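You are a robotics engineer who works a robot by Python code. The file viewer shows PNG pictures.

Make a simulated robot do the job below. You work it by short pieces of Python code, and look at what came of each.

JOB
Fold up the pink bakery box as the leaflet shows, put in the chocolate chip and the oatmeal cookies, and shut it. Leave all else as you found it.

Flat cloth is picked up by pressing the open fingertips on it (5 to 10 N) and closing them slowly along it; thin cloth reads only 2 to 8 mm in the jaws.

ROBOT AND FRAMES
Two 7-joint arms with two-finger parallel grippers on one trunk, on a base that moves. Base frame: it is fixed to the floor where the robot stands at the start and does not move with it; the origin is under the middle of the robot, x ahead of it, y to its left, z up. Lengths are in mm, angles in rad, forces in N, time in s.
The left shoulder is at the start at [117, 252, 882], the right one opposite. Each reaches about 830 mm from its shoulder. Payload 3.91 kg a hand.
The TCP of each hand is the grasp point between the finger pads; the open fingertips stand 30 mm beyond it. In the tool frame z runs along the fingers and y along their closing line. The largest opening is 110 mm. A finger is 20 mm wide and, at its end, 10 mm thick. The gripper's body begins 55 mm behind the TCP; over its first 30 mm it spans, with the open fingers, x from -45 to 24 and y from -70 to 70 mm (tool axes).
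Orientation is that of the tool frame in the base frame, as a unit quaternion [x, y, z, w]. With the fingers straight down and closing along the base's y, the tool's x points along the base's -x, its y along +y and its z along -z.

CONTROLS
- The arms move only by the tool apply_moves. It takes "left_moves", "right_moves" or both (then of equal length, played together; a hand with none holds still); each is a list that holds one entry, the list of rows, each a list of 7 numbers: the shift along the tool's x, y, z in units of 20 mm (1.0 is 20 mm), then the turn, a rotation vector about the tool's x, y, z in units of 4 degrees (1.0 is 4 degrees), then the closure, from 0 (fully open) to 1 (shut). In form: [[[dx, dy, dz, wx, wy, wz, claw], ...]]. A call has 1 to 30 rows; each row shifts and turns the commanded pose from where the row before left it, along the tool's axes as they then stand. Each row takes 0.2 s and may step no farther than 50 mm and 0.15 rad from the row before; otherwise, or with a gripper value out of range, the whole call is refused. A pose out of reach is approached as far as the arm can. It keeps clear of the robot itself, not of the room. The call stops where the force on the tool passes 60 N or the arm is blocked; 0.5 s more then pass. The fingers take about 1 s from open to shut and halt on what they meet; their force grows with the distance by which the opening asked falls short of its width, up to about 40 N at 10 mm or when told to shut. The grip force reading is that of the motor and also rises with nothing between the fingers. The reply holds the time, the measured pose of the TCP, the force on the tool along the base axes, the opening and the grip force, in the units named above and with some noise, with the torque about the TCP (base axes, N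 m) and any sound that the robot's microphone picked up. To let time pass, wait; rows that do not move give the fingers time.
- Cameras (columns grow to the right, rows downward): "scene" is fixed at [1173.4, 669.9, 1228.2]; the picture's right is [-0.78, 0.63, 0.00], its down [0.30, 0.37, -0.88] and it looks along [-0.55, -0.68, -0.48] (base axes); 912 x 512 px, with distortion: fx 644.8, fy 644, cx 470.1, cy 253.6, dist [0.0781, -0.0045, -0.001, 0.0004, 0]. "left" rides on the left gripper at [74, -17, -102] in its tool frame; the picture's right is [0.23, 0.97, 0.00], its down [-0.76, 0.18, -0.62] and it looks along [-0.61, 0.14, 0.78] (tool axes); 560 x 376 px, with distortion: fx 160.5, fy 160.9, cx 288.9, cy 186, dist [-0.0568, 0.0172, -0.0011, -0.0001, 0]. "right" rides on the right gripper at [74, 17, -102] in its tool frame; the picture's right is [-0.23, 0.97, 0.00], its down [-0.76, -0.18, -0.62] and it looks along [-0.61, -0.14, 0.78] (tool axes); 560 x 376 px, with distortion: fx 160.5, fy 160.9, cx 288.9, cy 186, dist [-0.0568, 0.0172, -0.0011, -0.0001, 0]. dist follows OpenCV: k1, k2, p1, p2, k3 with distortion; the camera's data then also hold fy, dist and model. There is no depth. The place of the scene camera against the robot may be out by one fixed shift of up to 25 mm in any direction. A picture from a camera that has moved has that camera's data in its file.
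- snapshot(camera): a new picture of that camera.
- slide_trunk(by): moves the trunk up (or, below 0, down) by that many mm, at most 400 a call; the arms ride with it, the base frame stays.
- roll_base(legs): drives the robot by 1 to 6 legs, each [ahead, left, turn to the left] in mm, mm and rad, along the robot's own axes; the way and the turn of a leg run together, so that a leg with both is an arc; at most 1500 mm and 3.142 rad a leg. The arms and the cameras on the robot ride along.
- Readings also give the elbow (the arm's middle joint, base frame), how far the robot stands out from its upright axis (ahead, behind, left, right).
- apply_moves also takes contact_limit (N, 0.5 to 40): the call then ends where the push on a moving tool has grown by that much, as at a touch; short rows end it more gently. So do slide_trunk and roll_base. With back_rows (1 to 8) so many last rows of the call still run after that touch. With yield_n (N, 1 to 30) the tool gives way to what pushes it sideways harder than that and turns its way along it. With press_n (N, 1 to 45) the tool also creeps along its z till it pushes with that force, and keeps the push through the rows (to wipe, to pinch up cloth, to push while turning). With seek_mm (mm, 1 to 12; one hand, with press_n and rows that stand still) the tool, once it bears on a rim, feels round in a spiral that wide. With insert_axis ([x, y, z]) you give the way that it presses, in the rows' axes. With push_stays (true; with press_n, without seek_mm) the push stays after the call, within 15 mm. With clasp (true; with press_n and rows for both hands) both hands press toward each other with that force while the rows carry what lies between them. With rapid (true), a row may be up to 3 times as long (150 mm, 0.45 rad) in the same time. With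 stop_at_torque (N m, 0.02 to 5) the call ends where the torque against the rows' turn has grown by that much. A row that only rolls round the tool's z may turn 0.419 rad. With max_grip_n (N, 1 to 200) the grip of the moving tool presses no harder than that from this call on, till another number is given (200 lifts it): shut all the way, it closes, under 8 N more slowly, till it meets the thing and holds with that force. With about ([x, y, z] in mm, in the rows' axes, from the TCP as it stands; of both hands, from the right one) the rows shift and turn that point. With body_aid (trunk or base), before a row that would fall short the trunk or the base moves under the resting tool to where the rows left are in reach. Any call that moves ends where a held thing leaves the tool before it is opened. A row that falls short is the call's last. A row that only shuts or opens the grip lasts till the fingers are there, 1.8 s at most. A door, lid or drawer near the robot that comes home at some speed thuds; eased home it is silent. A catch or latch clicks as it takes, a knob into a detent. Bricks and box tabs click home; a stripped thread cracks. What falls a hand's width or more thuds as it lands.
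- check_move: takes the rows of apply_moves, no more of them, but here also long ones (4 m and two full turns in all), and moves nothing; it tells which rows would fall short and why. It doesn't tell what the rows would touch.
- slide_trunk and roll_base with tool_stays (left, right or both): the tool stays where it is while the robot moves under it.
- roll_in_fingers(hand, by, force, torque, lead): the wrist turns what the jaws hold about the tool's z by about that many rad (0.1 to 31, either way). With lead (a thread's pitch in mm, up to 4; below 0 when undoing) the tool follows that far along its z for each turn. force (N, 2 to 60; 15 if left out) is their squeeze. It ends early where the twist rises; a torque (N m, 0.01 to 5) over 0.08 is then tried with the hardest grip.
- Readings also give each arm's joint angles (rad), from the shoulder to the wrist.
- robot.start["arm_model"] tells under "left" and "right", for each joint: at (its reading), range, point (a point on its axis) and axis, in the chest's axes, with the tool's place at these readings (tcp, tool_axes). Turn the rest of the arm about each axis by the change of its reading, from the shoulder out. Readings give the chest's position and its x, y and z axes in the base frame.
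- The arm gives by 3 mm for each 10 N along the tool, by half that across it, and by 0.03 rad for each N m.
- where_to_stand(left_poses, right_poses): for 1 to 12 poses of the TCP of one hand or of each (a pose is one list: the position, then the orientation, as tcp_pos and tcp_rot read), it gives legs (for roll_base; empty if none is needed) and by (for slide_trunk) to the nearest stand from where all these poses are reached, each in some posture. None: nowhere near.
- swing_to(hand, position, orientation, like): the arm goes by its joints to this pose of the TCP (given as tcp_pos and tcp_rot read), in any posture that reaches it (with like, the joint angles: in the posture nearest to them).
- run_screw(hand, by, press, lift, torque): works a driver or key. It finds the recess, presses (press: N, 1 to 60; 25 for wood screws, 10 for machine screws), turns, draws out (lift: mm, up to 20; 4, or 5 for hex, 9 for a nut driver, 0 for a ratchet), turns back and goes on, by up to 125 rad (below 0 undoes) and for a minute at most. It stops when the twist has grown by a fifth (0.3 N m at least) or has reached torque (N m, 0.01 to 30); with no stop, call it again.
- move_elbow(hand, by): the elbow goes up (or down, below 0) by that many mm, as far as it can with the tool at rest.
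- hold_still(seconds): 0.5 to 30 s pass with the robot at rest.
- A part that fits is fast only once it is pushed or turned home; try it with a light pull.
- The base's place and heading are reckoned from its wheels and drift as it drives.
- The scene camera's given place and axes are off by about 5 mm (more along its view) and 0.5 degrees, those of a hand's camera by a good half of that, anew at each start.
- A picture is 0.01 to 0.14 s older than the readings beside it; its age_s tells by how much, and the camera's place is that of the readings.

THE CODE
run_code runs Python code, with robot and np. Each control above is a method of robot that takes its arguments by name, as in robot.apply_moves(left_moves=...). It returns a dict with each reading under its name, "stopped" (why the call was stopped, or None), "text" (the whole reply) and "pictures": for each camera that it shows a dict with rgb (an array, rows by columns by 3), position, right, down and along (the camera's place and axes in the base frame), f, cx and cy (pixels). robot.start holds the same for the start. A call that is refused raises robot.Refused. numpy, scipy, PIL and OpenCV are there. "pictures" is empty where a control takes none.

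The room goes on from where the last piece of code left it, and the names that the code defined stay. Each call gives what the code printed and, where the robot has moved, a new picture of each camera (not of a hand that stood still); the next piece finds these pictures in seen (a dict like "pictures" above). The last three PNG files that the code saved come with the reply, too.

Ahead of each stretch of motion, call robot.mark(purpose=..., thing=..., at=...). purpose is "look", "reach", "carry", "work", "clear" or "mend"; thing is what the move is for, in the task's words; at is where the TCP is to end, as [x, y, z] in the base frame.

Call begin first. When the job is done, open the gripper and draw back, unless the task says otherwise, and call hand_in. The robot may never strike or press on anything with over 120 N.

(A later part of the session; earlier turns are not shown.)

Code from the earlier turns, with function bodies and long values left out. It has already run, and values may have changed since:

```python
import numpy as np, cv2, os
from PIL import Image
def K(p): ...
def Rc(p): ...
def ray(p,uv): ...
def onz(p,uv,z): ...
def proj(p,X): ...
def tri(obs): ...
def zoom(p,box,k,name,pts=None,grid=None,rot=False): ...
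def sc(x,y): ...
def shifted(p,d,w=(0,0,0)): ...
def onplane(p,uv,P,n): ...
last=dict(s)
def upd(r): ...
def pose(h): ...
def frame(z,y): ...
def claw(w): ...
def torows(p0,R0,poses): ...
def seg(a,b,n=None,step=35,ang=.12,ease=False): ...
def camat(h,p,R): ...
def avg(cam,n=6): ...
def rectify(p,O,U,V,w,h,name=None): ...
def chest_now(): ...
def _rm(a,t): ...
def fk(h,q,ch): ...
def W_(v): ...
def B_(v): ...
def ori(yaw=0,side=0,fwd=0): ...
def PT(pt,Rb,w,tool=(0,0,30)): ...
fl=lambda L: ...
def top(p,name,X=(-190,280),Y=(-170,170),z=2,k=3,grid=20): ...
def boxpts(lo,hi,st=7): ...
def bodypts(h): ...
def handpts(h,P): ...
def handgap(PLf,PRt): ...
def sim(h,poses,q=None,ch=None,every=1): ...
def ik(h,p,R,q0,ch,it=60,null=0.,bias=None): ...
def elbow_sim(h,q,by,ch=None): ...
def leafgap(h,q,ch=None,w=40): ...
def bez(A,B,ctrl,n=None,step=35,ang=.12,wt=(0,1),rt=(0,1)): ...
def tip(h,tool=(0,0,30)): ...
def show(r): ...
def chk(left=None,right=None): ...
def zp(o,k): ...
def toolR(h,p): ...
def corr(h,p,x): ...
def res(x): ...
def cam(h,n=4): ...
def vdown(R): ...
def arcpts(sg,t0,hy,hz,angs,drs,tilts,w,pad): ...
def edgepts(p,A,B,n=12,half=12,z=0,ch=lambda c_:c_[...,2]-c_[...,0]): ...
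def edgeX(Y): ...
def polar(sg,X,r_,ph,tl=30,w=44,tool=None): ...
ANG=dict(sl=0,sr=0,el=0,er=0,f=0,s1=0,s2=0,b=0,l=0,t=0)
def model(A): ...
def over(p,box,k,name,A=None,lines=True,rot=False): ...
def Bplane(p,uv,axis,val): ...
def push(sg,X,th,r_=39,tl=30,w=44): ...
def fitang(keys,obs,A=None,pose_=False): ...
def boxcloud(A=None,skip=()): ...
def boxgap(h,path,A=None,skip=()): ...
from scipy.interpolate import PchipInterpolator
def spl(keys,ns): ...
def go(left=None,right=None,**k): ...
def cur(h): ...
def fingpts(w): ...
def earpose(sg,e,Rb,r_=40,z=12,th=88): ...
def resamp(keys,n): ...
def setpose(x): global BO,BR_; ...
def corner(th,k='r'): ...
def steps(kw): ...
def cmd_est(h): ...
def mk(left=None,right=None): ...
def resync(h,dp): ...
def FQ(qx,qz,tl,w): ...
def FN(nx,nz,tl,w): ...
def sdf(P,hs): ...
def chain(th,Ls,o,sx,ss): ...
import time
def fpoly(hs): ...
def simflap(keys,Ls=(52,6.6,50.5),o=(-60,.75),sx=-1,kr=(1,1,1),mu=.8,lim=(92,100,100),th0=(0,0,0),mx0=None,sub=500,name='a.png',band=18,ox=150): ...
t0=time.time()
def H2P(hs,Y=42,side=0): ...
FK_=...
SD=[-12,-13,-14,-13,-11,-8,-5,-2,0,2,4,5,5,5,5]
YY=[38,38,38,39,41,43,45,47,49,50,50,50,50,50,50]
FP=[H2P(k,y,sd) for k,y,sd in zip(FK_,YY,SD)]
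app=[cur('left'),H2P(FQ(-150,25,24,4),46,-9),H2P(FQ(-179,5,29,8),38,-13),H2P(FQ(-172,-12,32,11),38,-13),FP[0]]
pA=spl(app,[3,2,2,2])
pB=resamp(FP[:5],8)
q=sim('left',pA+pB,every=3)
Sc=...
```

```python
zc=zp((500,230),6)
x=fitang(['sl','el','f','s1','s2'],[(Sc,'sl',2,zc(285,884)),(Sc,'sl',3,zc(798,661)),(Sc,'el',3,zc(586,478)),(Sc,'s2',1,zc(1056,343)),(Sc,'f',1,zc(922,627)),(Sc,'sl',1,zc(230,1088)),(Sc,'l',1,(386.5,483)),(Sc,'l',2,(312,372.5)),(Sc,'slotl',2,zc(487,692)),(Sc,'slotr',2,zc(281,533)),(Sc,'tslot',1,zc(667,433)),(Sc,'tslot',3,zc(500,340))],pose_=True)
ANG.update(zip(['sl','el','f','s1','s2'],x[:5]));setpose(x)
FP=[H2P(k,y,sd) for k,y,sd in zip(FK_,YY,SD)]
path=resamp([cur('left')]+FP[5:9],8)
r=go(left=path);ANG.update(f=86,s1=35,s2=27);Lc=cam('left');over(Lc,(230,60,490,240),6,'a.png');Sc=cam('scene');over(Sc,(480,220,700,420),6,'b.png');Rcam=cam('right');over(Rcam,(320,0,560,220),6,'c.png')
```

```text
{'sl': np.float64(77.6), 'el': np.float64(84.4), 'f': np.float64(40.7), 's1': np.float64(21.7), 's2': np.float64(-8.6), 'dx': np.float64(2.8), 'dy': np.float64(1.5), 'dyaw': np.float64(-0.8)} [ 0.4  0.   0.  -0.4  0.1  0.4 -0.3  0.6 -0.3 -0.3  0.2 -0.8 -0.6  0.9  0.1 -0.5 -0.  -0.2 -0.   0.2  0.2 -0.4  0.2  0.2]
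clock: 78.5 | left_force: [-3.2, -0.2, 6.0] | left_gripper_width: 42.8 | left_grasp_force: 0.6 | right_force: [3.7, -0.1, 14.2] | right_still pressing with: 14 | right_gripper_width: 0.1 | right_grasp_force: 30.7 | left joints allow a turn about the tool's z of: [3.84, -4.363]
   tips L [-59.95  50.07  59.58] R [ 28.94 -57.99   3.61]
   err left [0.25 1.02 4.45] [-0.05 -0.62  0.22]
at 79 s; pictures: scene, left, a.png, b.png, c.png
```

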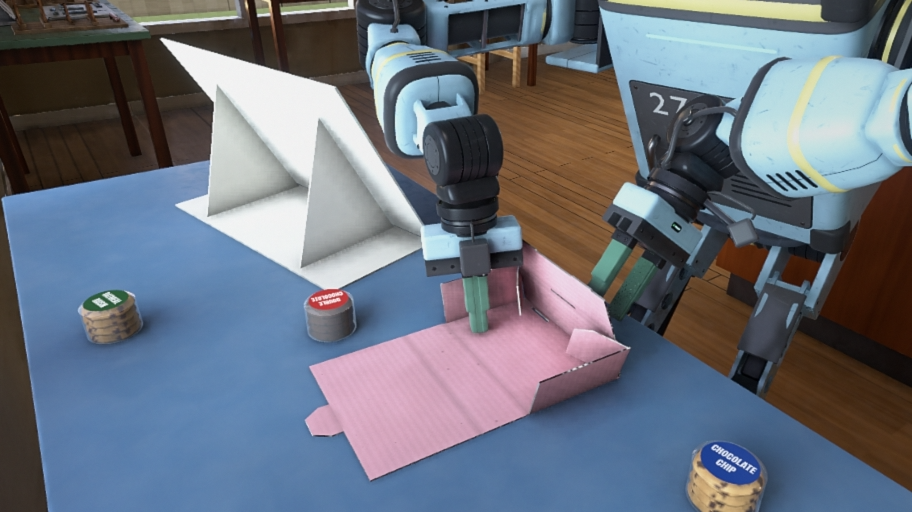

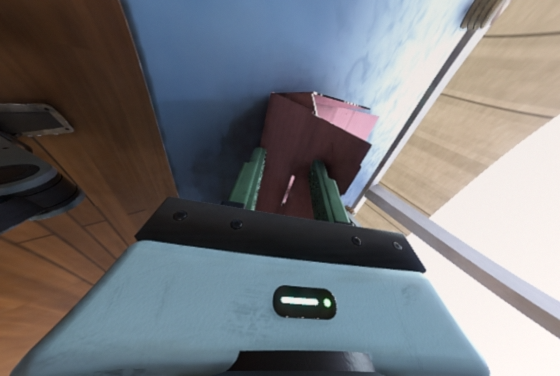

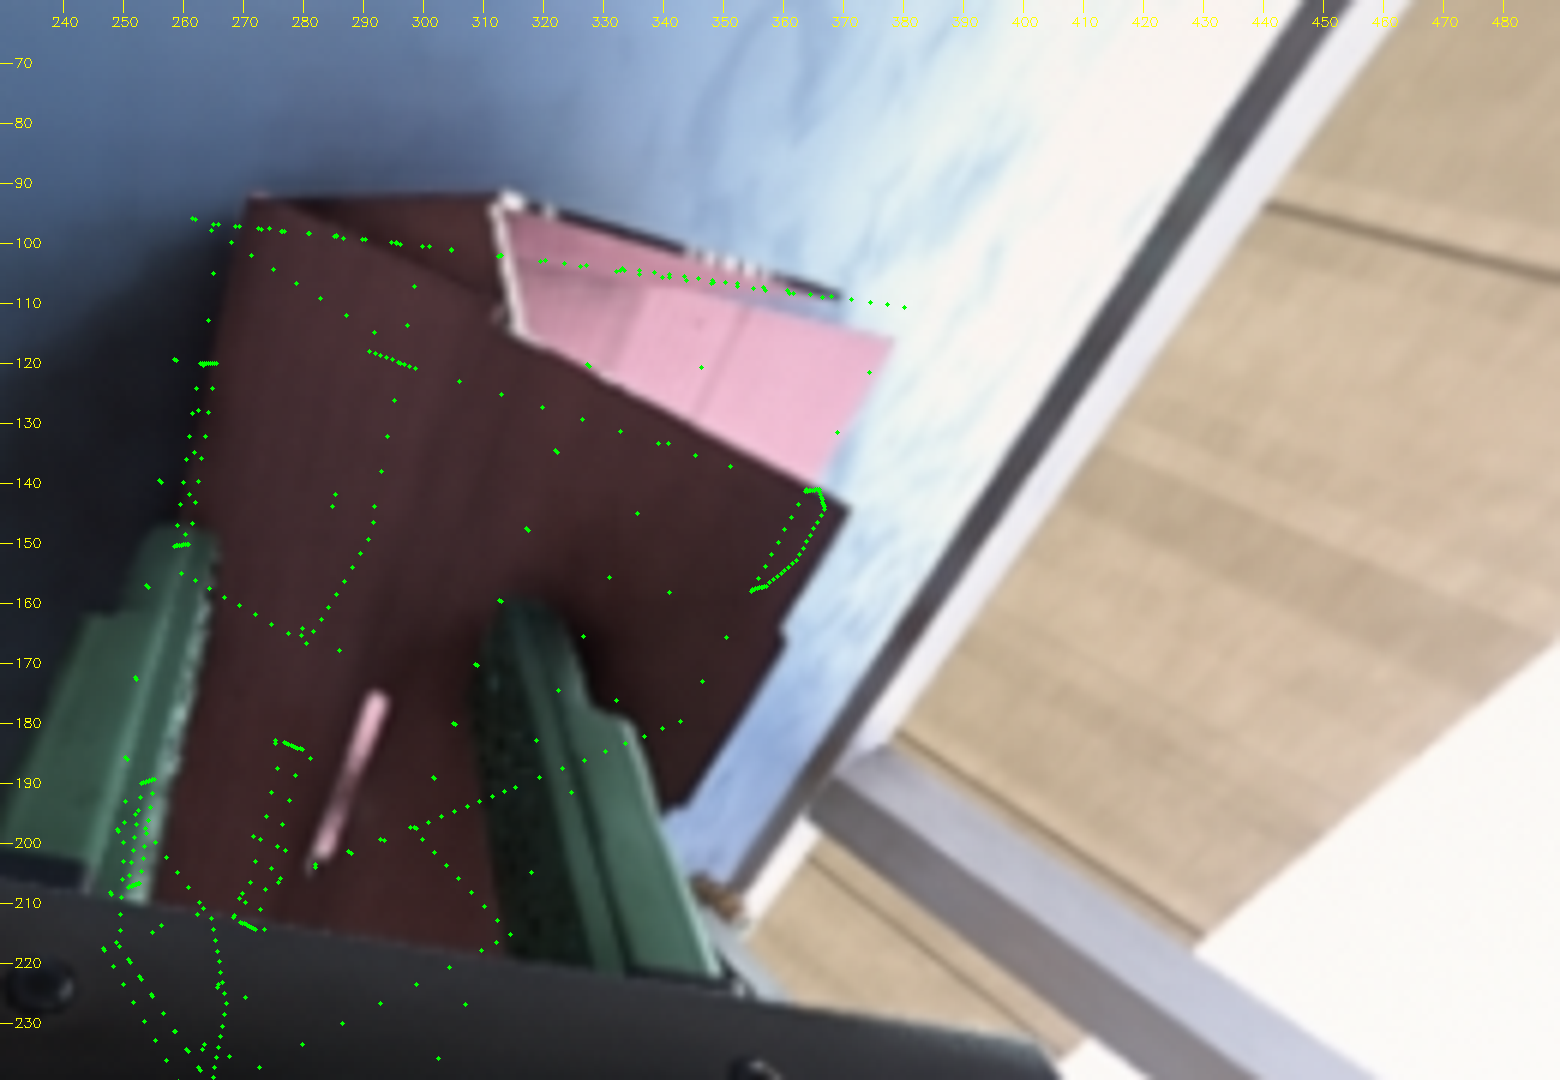

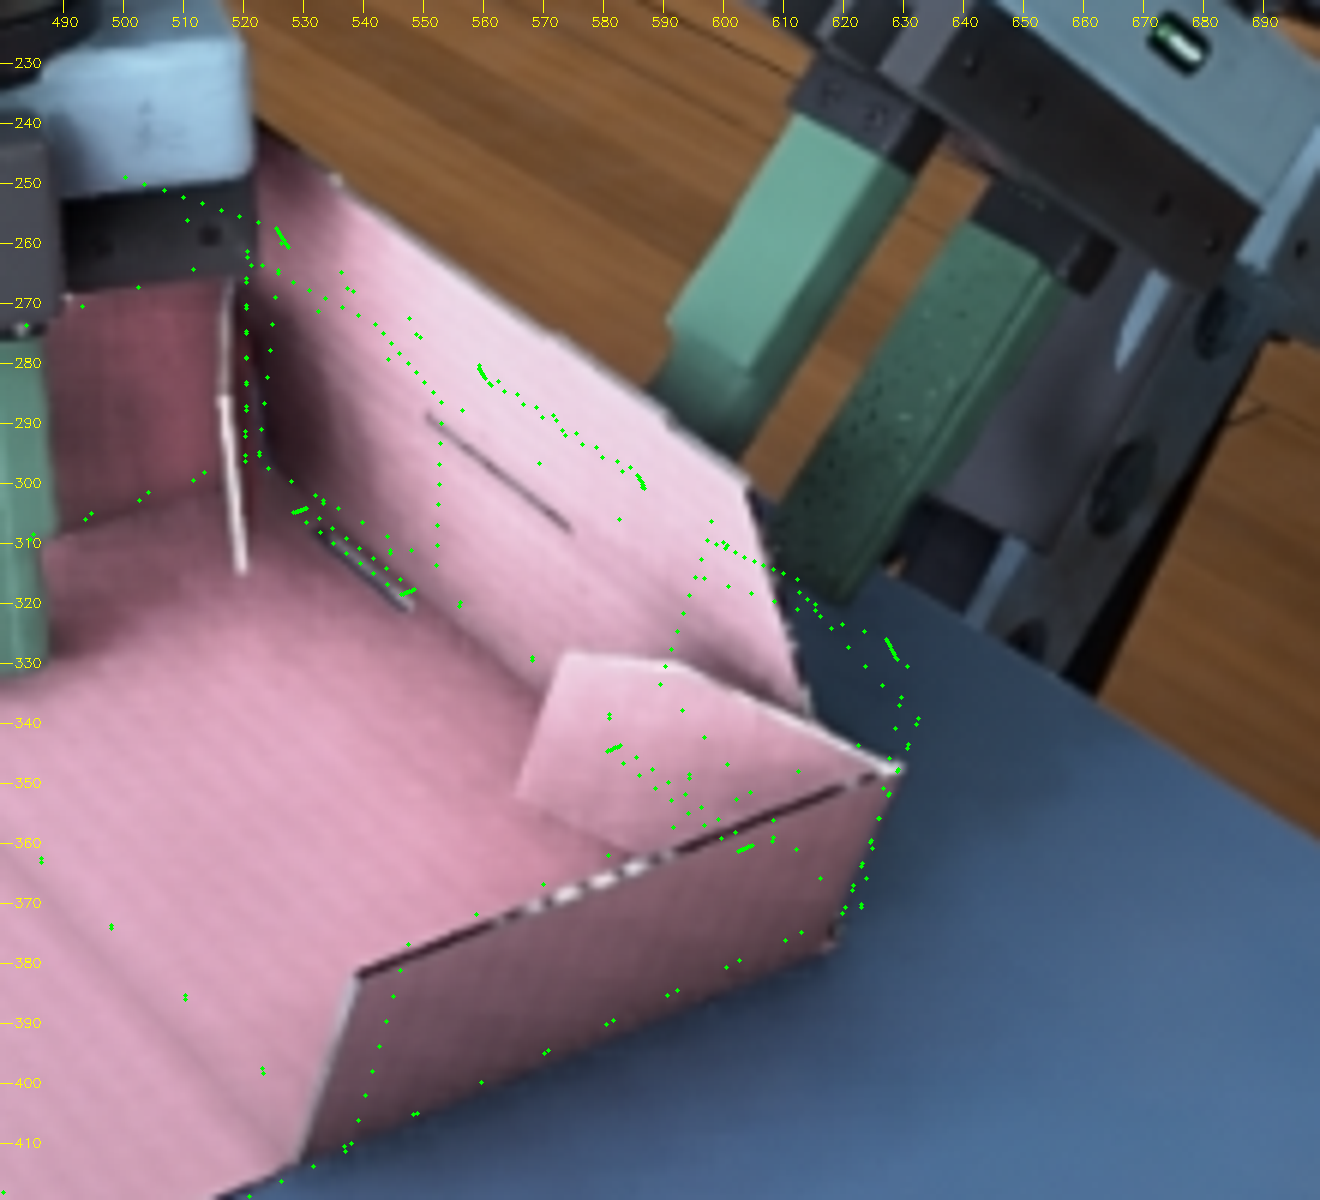

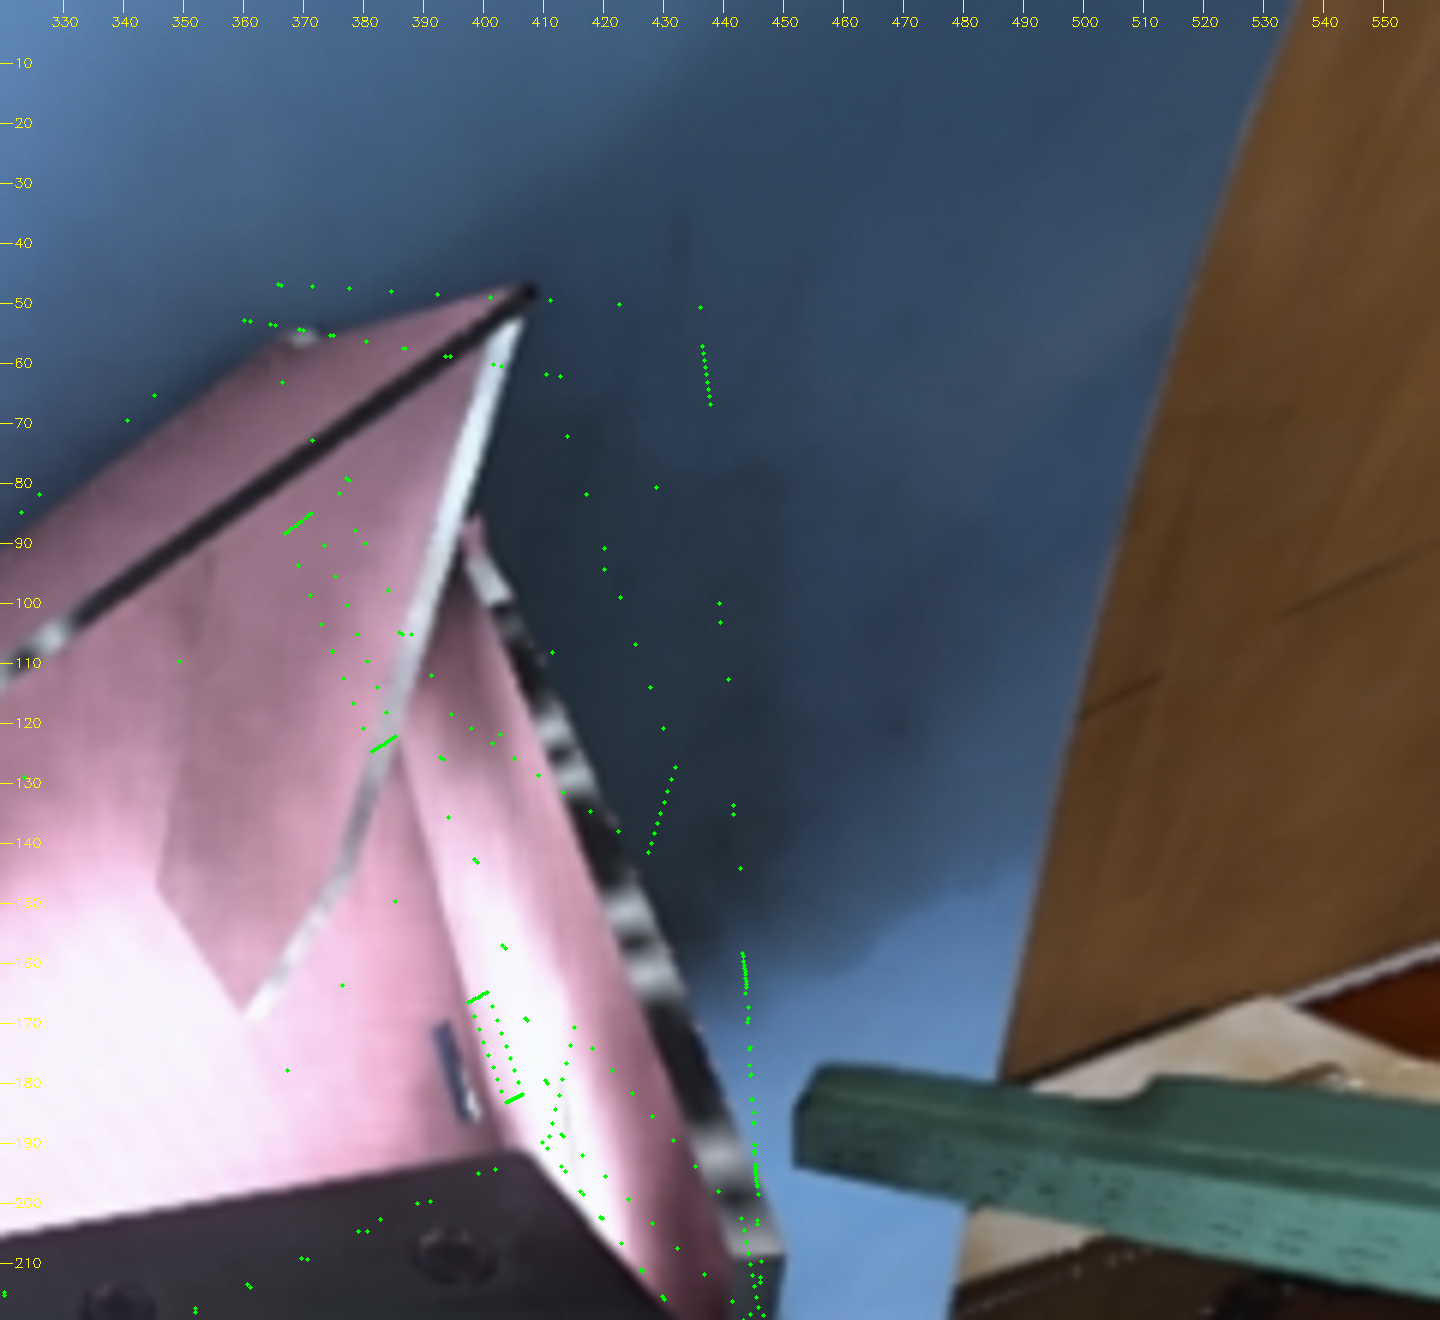

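```python
za,zb,zc=zp((230,60),6),zp((480,220),6),zp((320,0),6)
ANG.update(f=105,s1=5,s2=5,el=115,er=125)
ks=['sl','el','sr','er','f','s1']
x=fitang(ks,[(Sc,'sl',2,zb(355,975)),(Sc,'sl',3,zb(903,767)),(Sc,'el',3,zb(565,653)),(Sc,'el',4,zb(516,795)),(Sc,'s2',1,zb(748,482)),(Sc,'sl',1,zb(299,1160)),(Sc,'l',1,(370.5,479.5)),(Sc,'l',2,(308,366.5)),(Sc,'slotr',2,zb(410,614)),(Sc,'tslot',1,zb(573,530)),(Sc,'tslot',3,zb(426,416)),(Sc,'er',4,zb(241,573)),(Sc,'er',3,zb(224,397)),(Sc,'sr',2,(440.5,284)),(Lc,'s2',1,za(850,508)),(Lc,'f',0,za(247,198)),(Rcam,'sr',3,zc(533,288)),(Rcam,'s2',2,zc(785,1255))],pose_=True)
ANG.update(zip(ks,x[:6]));setpose(x)
print(tip('left',(0,31,30)),tip('left',(0,-21,30)),tip('right'),edgeX(0))
over(Lc,(230,60,490,240),6,'a.png');over(Sc,(480,220,700,420),6,'b.png');over(Rcam,(320,0,560,220),6,'c.png')
```

```text
{'sl': np.float64(74.2), 'el': np.float64(123.4), 'sr': np.float64(76.5), 'er': np.float64(125.9), 'f': np.float64(101.5), 's1': np.float64(2.8), 'dx': np.float64(5.1), 'dy': np.float64(1.3), 'dyaw': np.float64(-3.1)} [ 0.5 -0.  -0.3 -0.6  0.3  0.6  0.3 -0.3 -0.8 -0.7 -0.4 -0.1 -0.2  0.7  0.7  0.1 -1.6 -0.8 -0.1 -2.3  0.3 -0.1  0.1 -0.4 -0.2 -0.7 -0.4 -0.6  0.1
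  1.3  0.4 -0.5  1.   0.2  0.2  1.9]
[-43.48  46.6   78.93] [-84.04  44.18  46.47] [ 27.02 -57.87   3.61] -148.39427543943577
at 79 s; pictures: a.png, b.png, c.png
```

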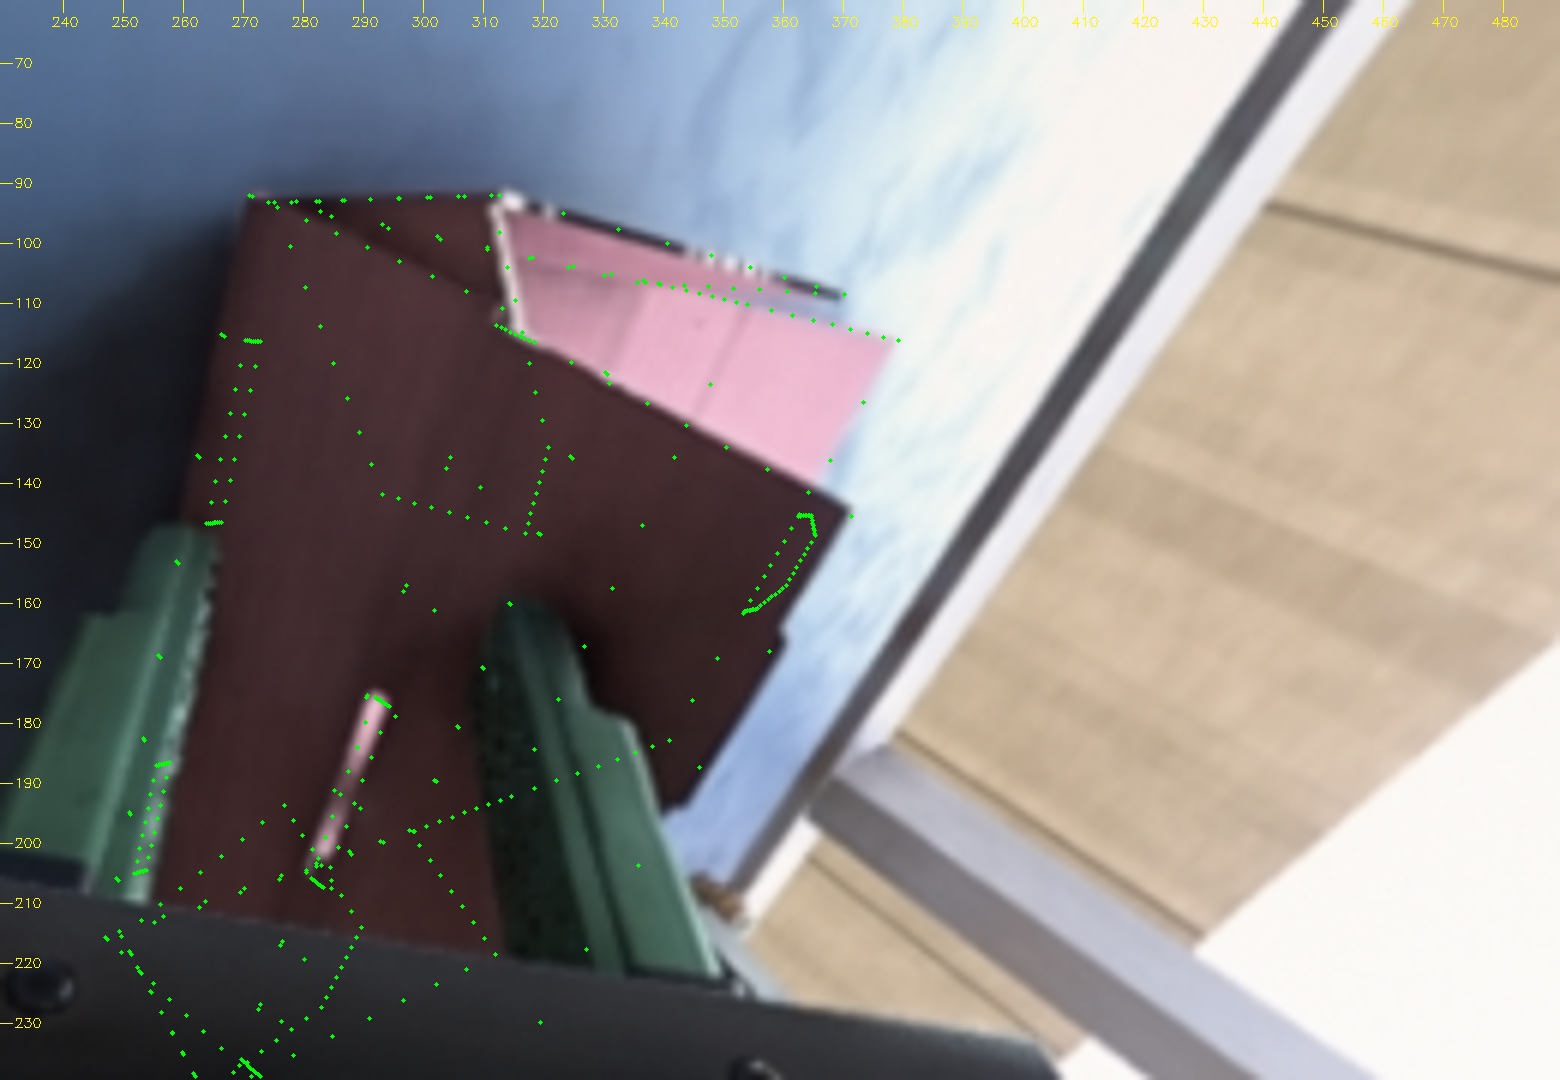

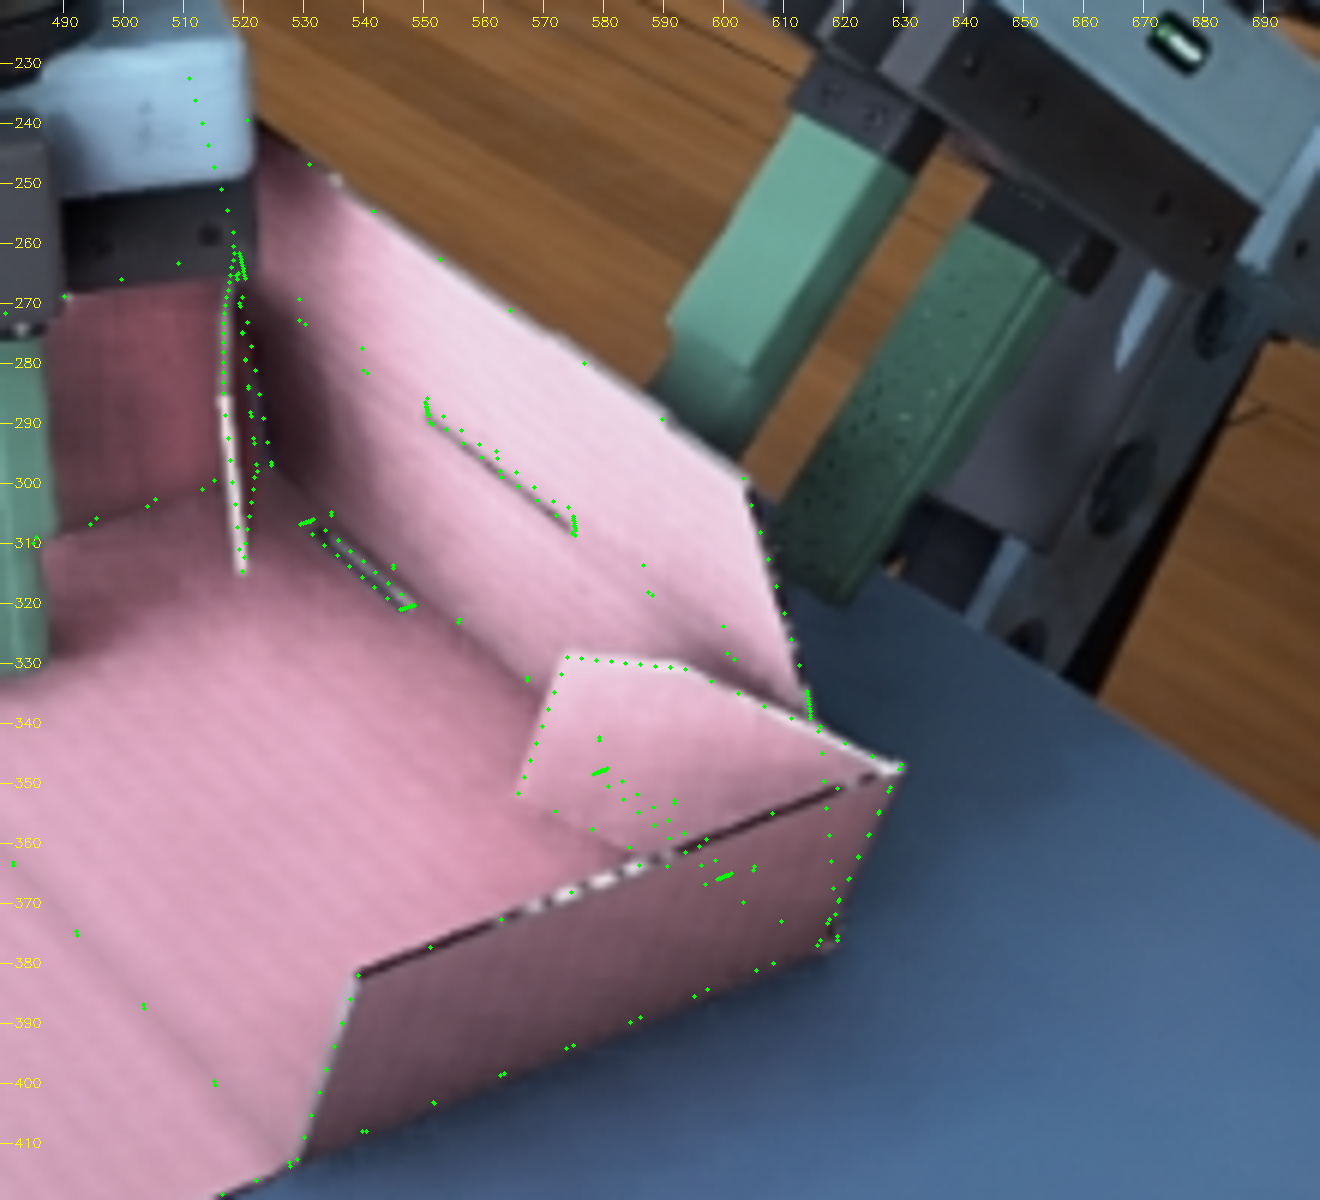

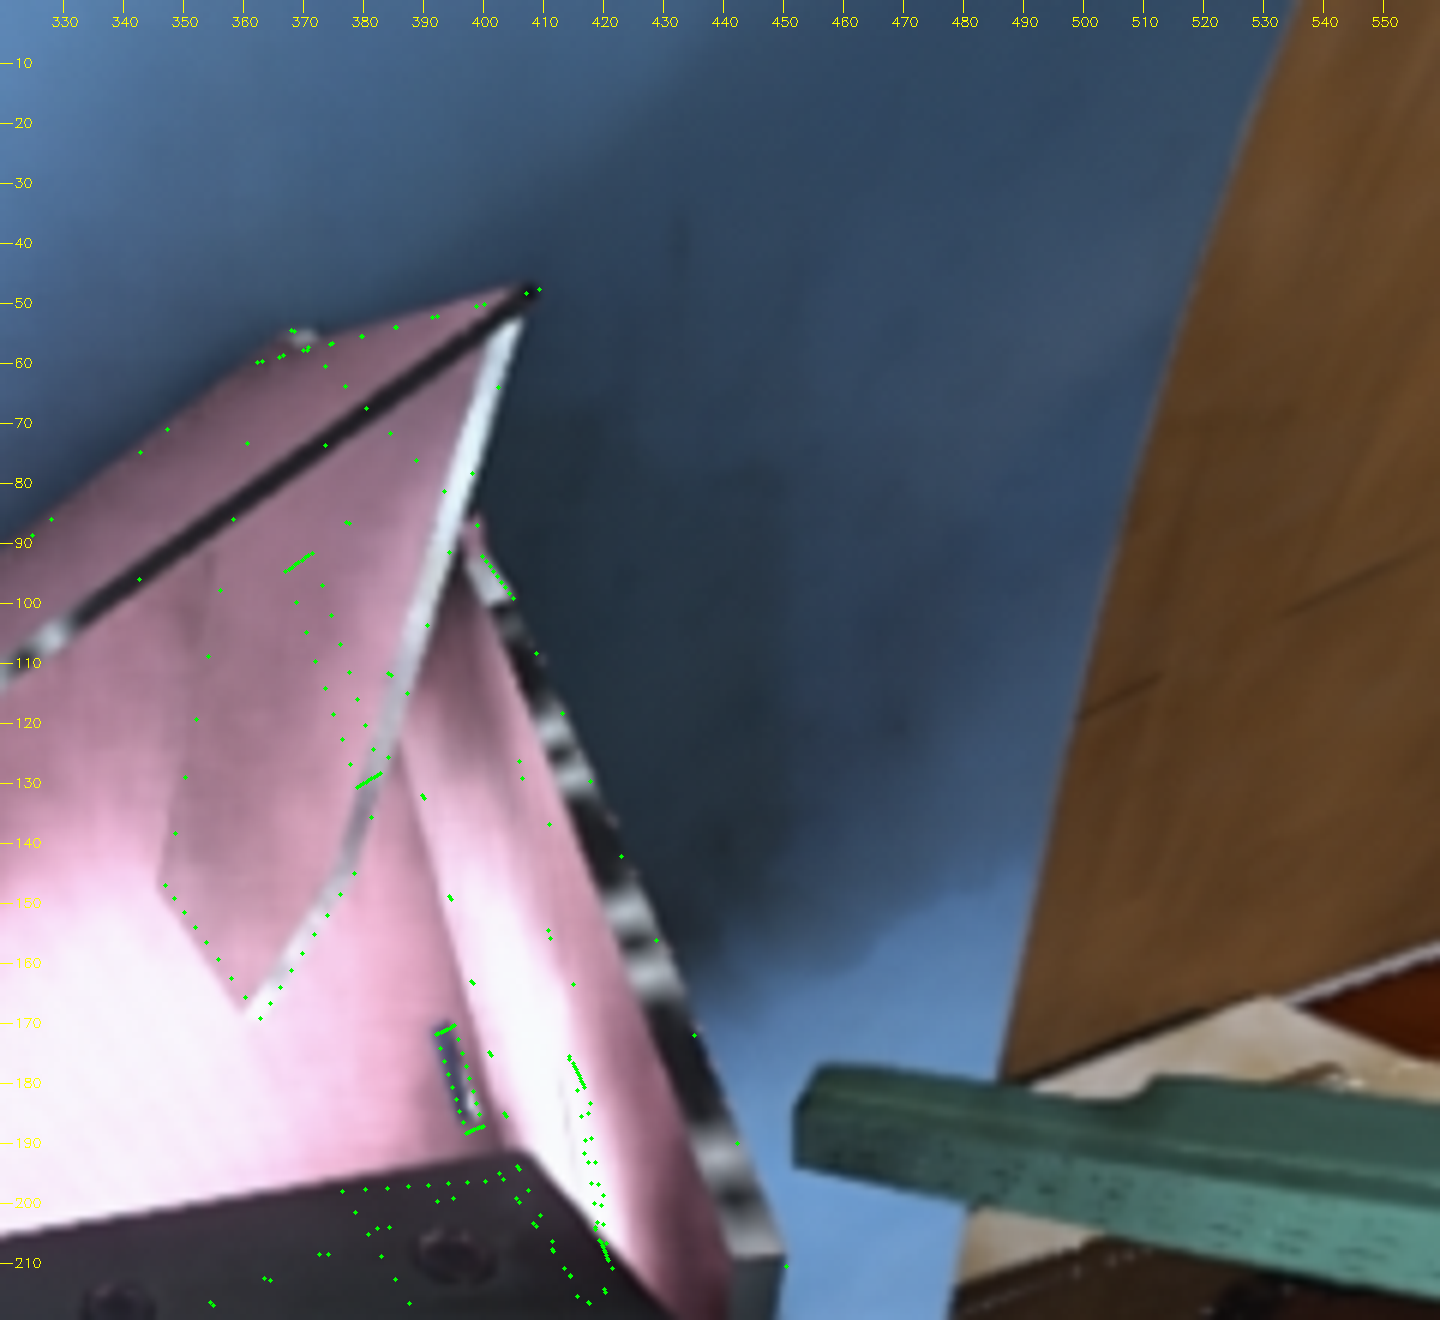

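```python
resync('left',[0,0,1.3])
keys=[cur('left')]+[H2P(FQ(qx,qz,tl,w),Y,sd) for qx,qz,tl,w,Y,sd in[(-58,82,37,40,45,-1),(-79,84,35,37,45,-3),(-100,83,33,34,45,-5),(-120,80,31,31,45,-7)]]
path=resamp(keys,7);sim('left',path,every=10)
if chk(left=path):
    robot.mark(purpose='mend',thing='inner front wall of the box',at=path[-1][0].tolist())
    r=go(left=path);ANG.update(f=55,s1=2,s2=2,el=88,er=88);Lc=cam('left');over(Lc,(230,60,490,240),6,'a.png');Sc=cam('scene');over(Sc,(480,200,700,420),6,'b.png')
```

```text
left 0 [ 2.28  0.49 -2.    2.36  0.76 -1.32  0.24] 0.0 elbow [ 552.  598. 1124.] leaf [599. 384. 314.]
  left 6 [ 2.32  0.42 -1.96  2.49  0.95 -1.5   0.35] 0.0 elbow [ 561.  575. 1139.] leaf [584. 395. 330.]
every row is in reach
clock: 80.7 | left_force: [0.1, 0.7, 0.6] | left_gripper_width: 32.6 | left_grasp_force: 0.1 | right_force: [2.1, 0.2, 12.8] | right_still pressing with: 14 | right_gripper_width: 0.1 | right_grasp_force: 30.9 | left joints allow a turn about the tool's z of: [3.84, -3.142]
   tips L [-141.15   46.29   66.83] R [ 26.85 -57.92   3.59]
   err left [ 0.68  1.15 -0.07] [ 0.26 -0.06  0.11]
at 81 s; pictures: scene, left, a.png, b.png
```

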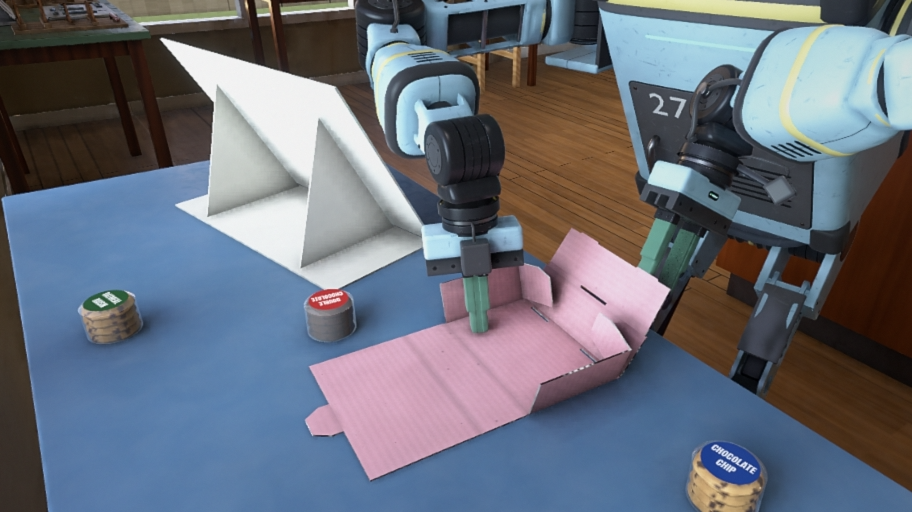

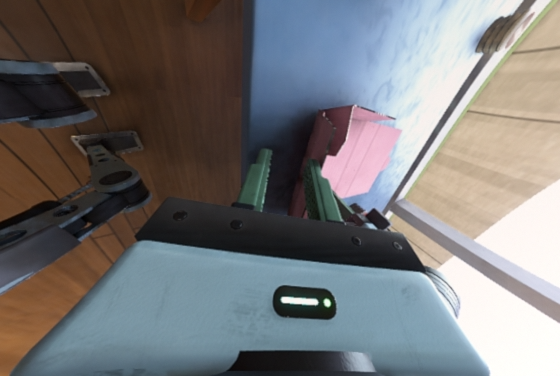

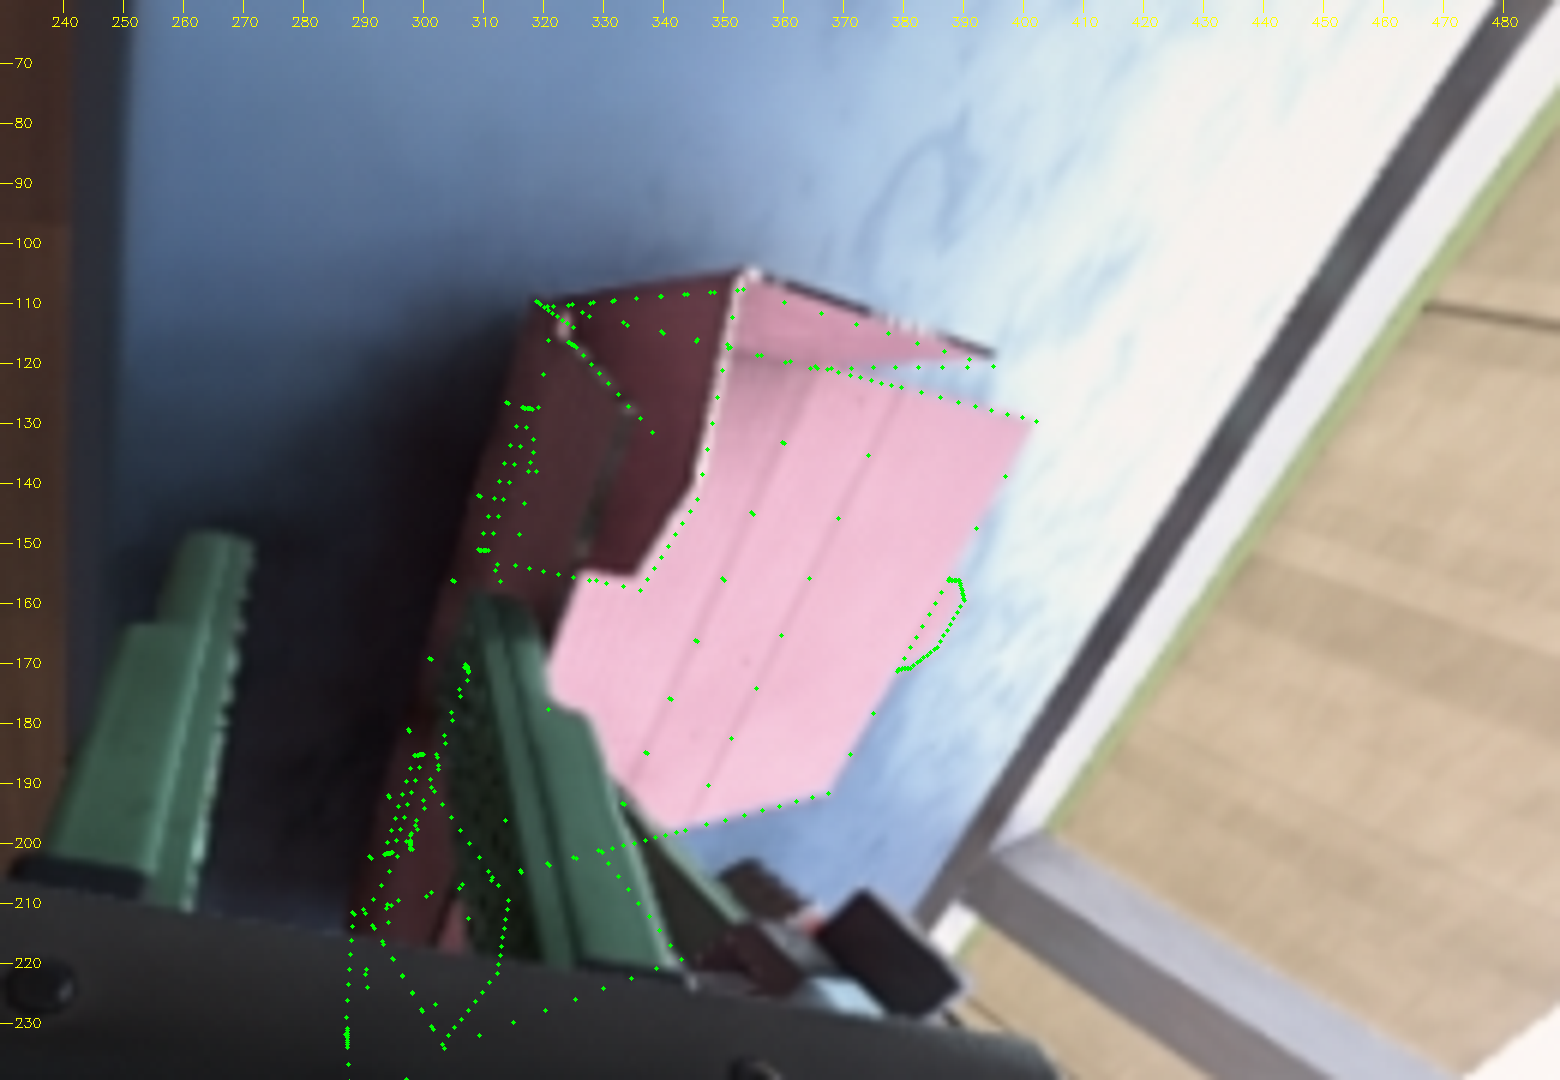

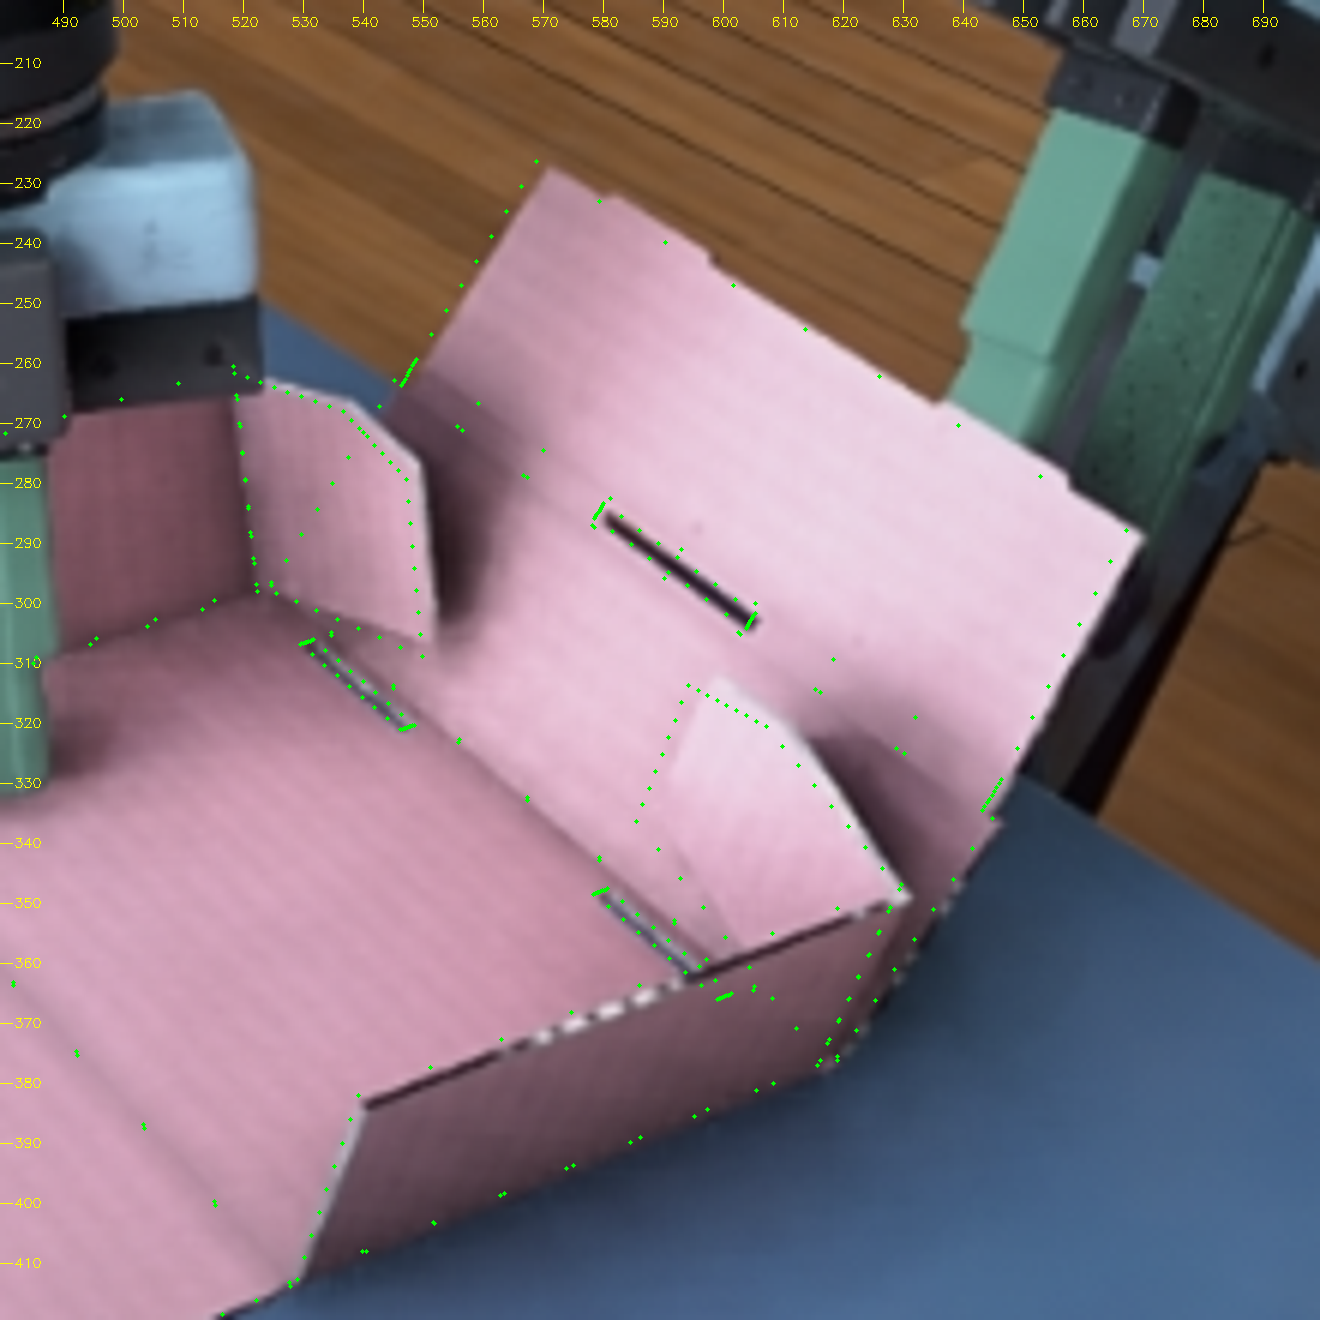

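```python
zb=zp((480,200),6);ks=['sl','el','sr','er','f','s1']
x=fitang(ks,[(Sc,'sl',2,zb(362,1106)),(Sc,'sl',3,zb(910,897)),(Sc,'el',3,zb(713,677)),(Sc,'s2',1,zb(1145,538)),(Sc,'s2',2,zb(549,164)),(Sc,'tslot',1,zb(760,620)),(Sc,'tslot',3,zb(601,521)),(Sc,'er',4,zb(436,645)),(Sc,'er',3,zb(421,461)),(Sc,'er',2,zb(352,399)),(Sc,'f',1,zb(1003,825))])
ANG.update(zip(ks,x))
def dr(a_): return np.array([-np.cos(np.radians(a_)),np.sin(np.radians(a_))])
def gripw(f_,ph,play,w,s_=16):
    p=np.array([-60,.75])+52*dr(f_)+6.6*dr(f_+ph/2)+s_*dr(f_+ph);return np.array([p[0],p[1],90-f_-ph-play,w])
f0,ph0=ANG['f'],ANG['s1']+ANG['s2']
hop=[cur('left'),H2P(FQ(-127,97,26,30),42,-8),H2P(gripw(f0,ph0,8,28,57),39,-7),H2P(gripw(f0,ph0,6,20,30),37,-6),H2P(gripw(f0,ph0,4,10),36,-5)]
pH=spl(hop,[2,2,2,2]);print(boxgap('left',pH))
ck=[hop[-1]]+[H2P(gripw(f_,ph,5,4.5),36,sd) for f_,ph,sd in[(f0-1,ph0+5,-3),(50,28,0),(48,48,3),(46,68,6),(45,88,9)]]
pC=resamp(ck,12);print(steps(mk(left=pH+pC)),[round(handgap(k,cur('right'))) for k in pC],boxgap('left',pC,skip=('f','s1','s2')));sim('left',pH+pC,every=3);chk(left=pH+pC)
```

```text
{'sl': np.float64(71.6), 'el': np.float64(84.8), 'sr': np.float64(74.9), 'er': np.float64(83.6), 'f': np.float64(52.0), 's1': np.float64(2.9)} [ 0.6  0.1 -0.  -0.5  0.   0.2 -0.7 -0.1  0.3  0.8  0.6 -0.5  0.3  0.2  0.5 -0.5 -0.2  0.4 -0.3  0.3 -0.5 -0.6]
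[2, 8, 9, 14, 10, 8, 5, 2]
{'left_moves': (15, np.float64(0.142))} [56, 52, 47, 39, 36, 37, 35, 27, 23, 24, 26, 29] [33, 33, 32, 29, 26, 24, 22, 19, 16, 12, 7, 3]
  left 0 [ 2.35  0.42 -1.91  2.48  1.08 -1.5   0.31] 0.0 elbow [ 560.  573. 1150.] leaf [585. 394. 329.]
  left 3 [ 2.39  0.43 -1.86  2.39  1.2  -1.45  0.19] 0.0 elbow [ 555.  577. 1161.] leaf [590. 381. 314.]
  left 6 [ 2.32  0.42 -1.93  2.35  1.03 -1.41  0.21] 0.0 elbow [ 561.  575. 1138.] leaf [584. 370. 305.]
  left 9 [ 2.31  0.45 -1.92  2.32  1.07 -1.35  0.14] 0.0 elbow [ 558.  584. 1135.] leaf [590. 369. 304.]
  left 12 [ 2.31  0.46 -1.86  2.06  1.54 -1.29 -0.25] 0.0 elbow [ 557.  585. 1137.] leaf [591. 343. 293.]
  left 15 [ 2.22  0.37 -1.81  1.7   1.95 -1.46 -0.58] 0.0 elbow [ 572.  560. 1113.] leaf [566. 310. 275.]
  left 18 [ 2.1   0.22 -1.81  1.26  2.22 -1.75 -0.78] 0.0 elbow [ 588.  512. 1073.] leaf [512. 291. 264.]
  left 19 [ 2.05  0.16 -1.82  1.09  2.29 -1.88 -0.83] 0.0 elbow [ 592.  490. 1057.] leaf [488. 289. 268.]
every row is in reach
at 81 s; pictures: scene
```

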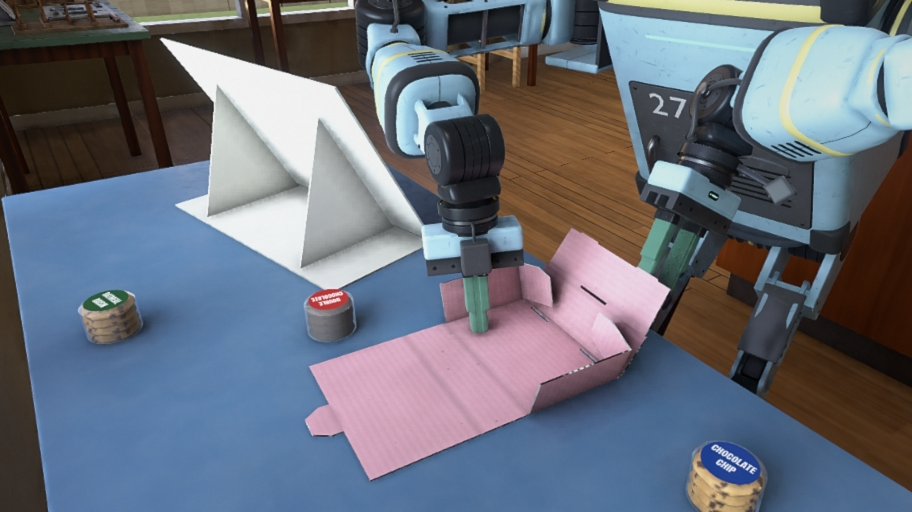

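```python
pH=[(p,R,w) for (p,R,_),w in zip(pH,[31,31,31,31,27,21,14,4.5])]
robot.mark(purpose='reach',thing='inner front wall of the box',at=pH[-1][0].tolist())
r=go(left=pH);Lc=cam('left');over(Lc,(230,60,490,240),6,'a.png')
```

```text
clock: 82.9 | left_force: [0.0, -0.5, -0.4] | left_gripper_width: 4.9 | left_grasp_force: 0.0 | right_force: [2.1, -0.4, 14.8] | right_still pressing with: 14 | right_gripper_width: 0.1 | right_grasp_force: 30.7 | left joints allow a turn about the tool's z of: [3.665, -3.316]
   tips L [-103.76   37.12   58.76] R [ 26.77 -58.04   3.59]
   err left [ 0.8   1.09 -1.75] [-0.04 -0.16  0.19]
at 83 s; pictures: scene, left, a.png
```

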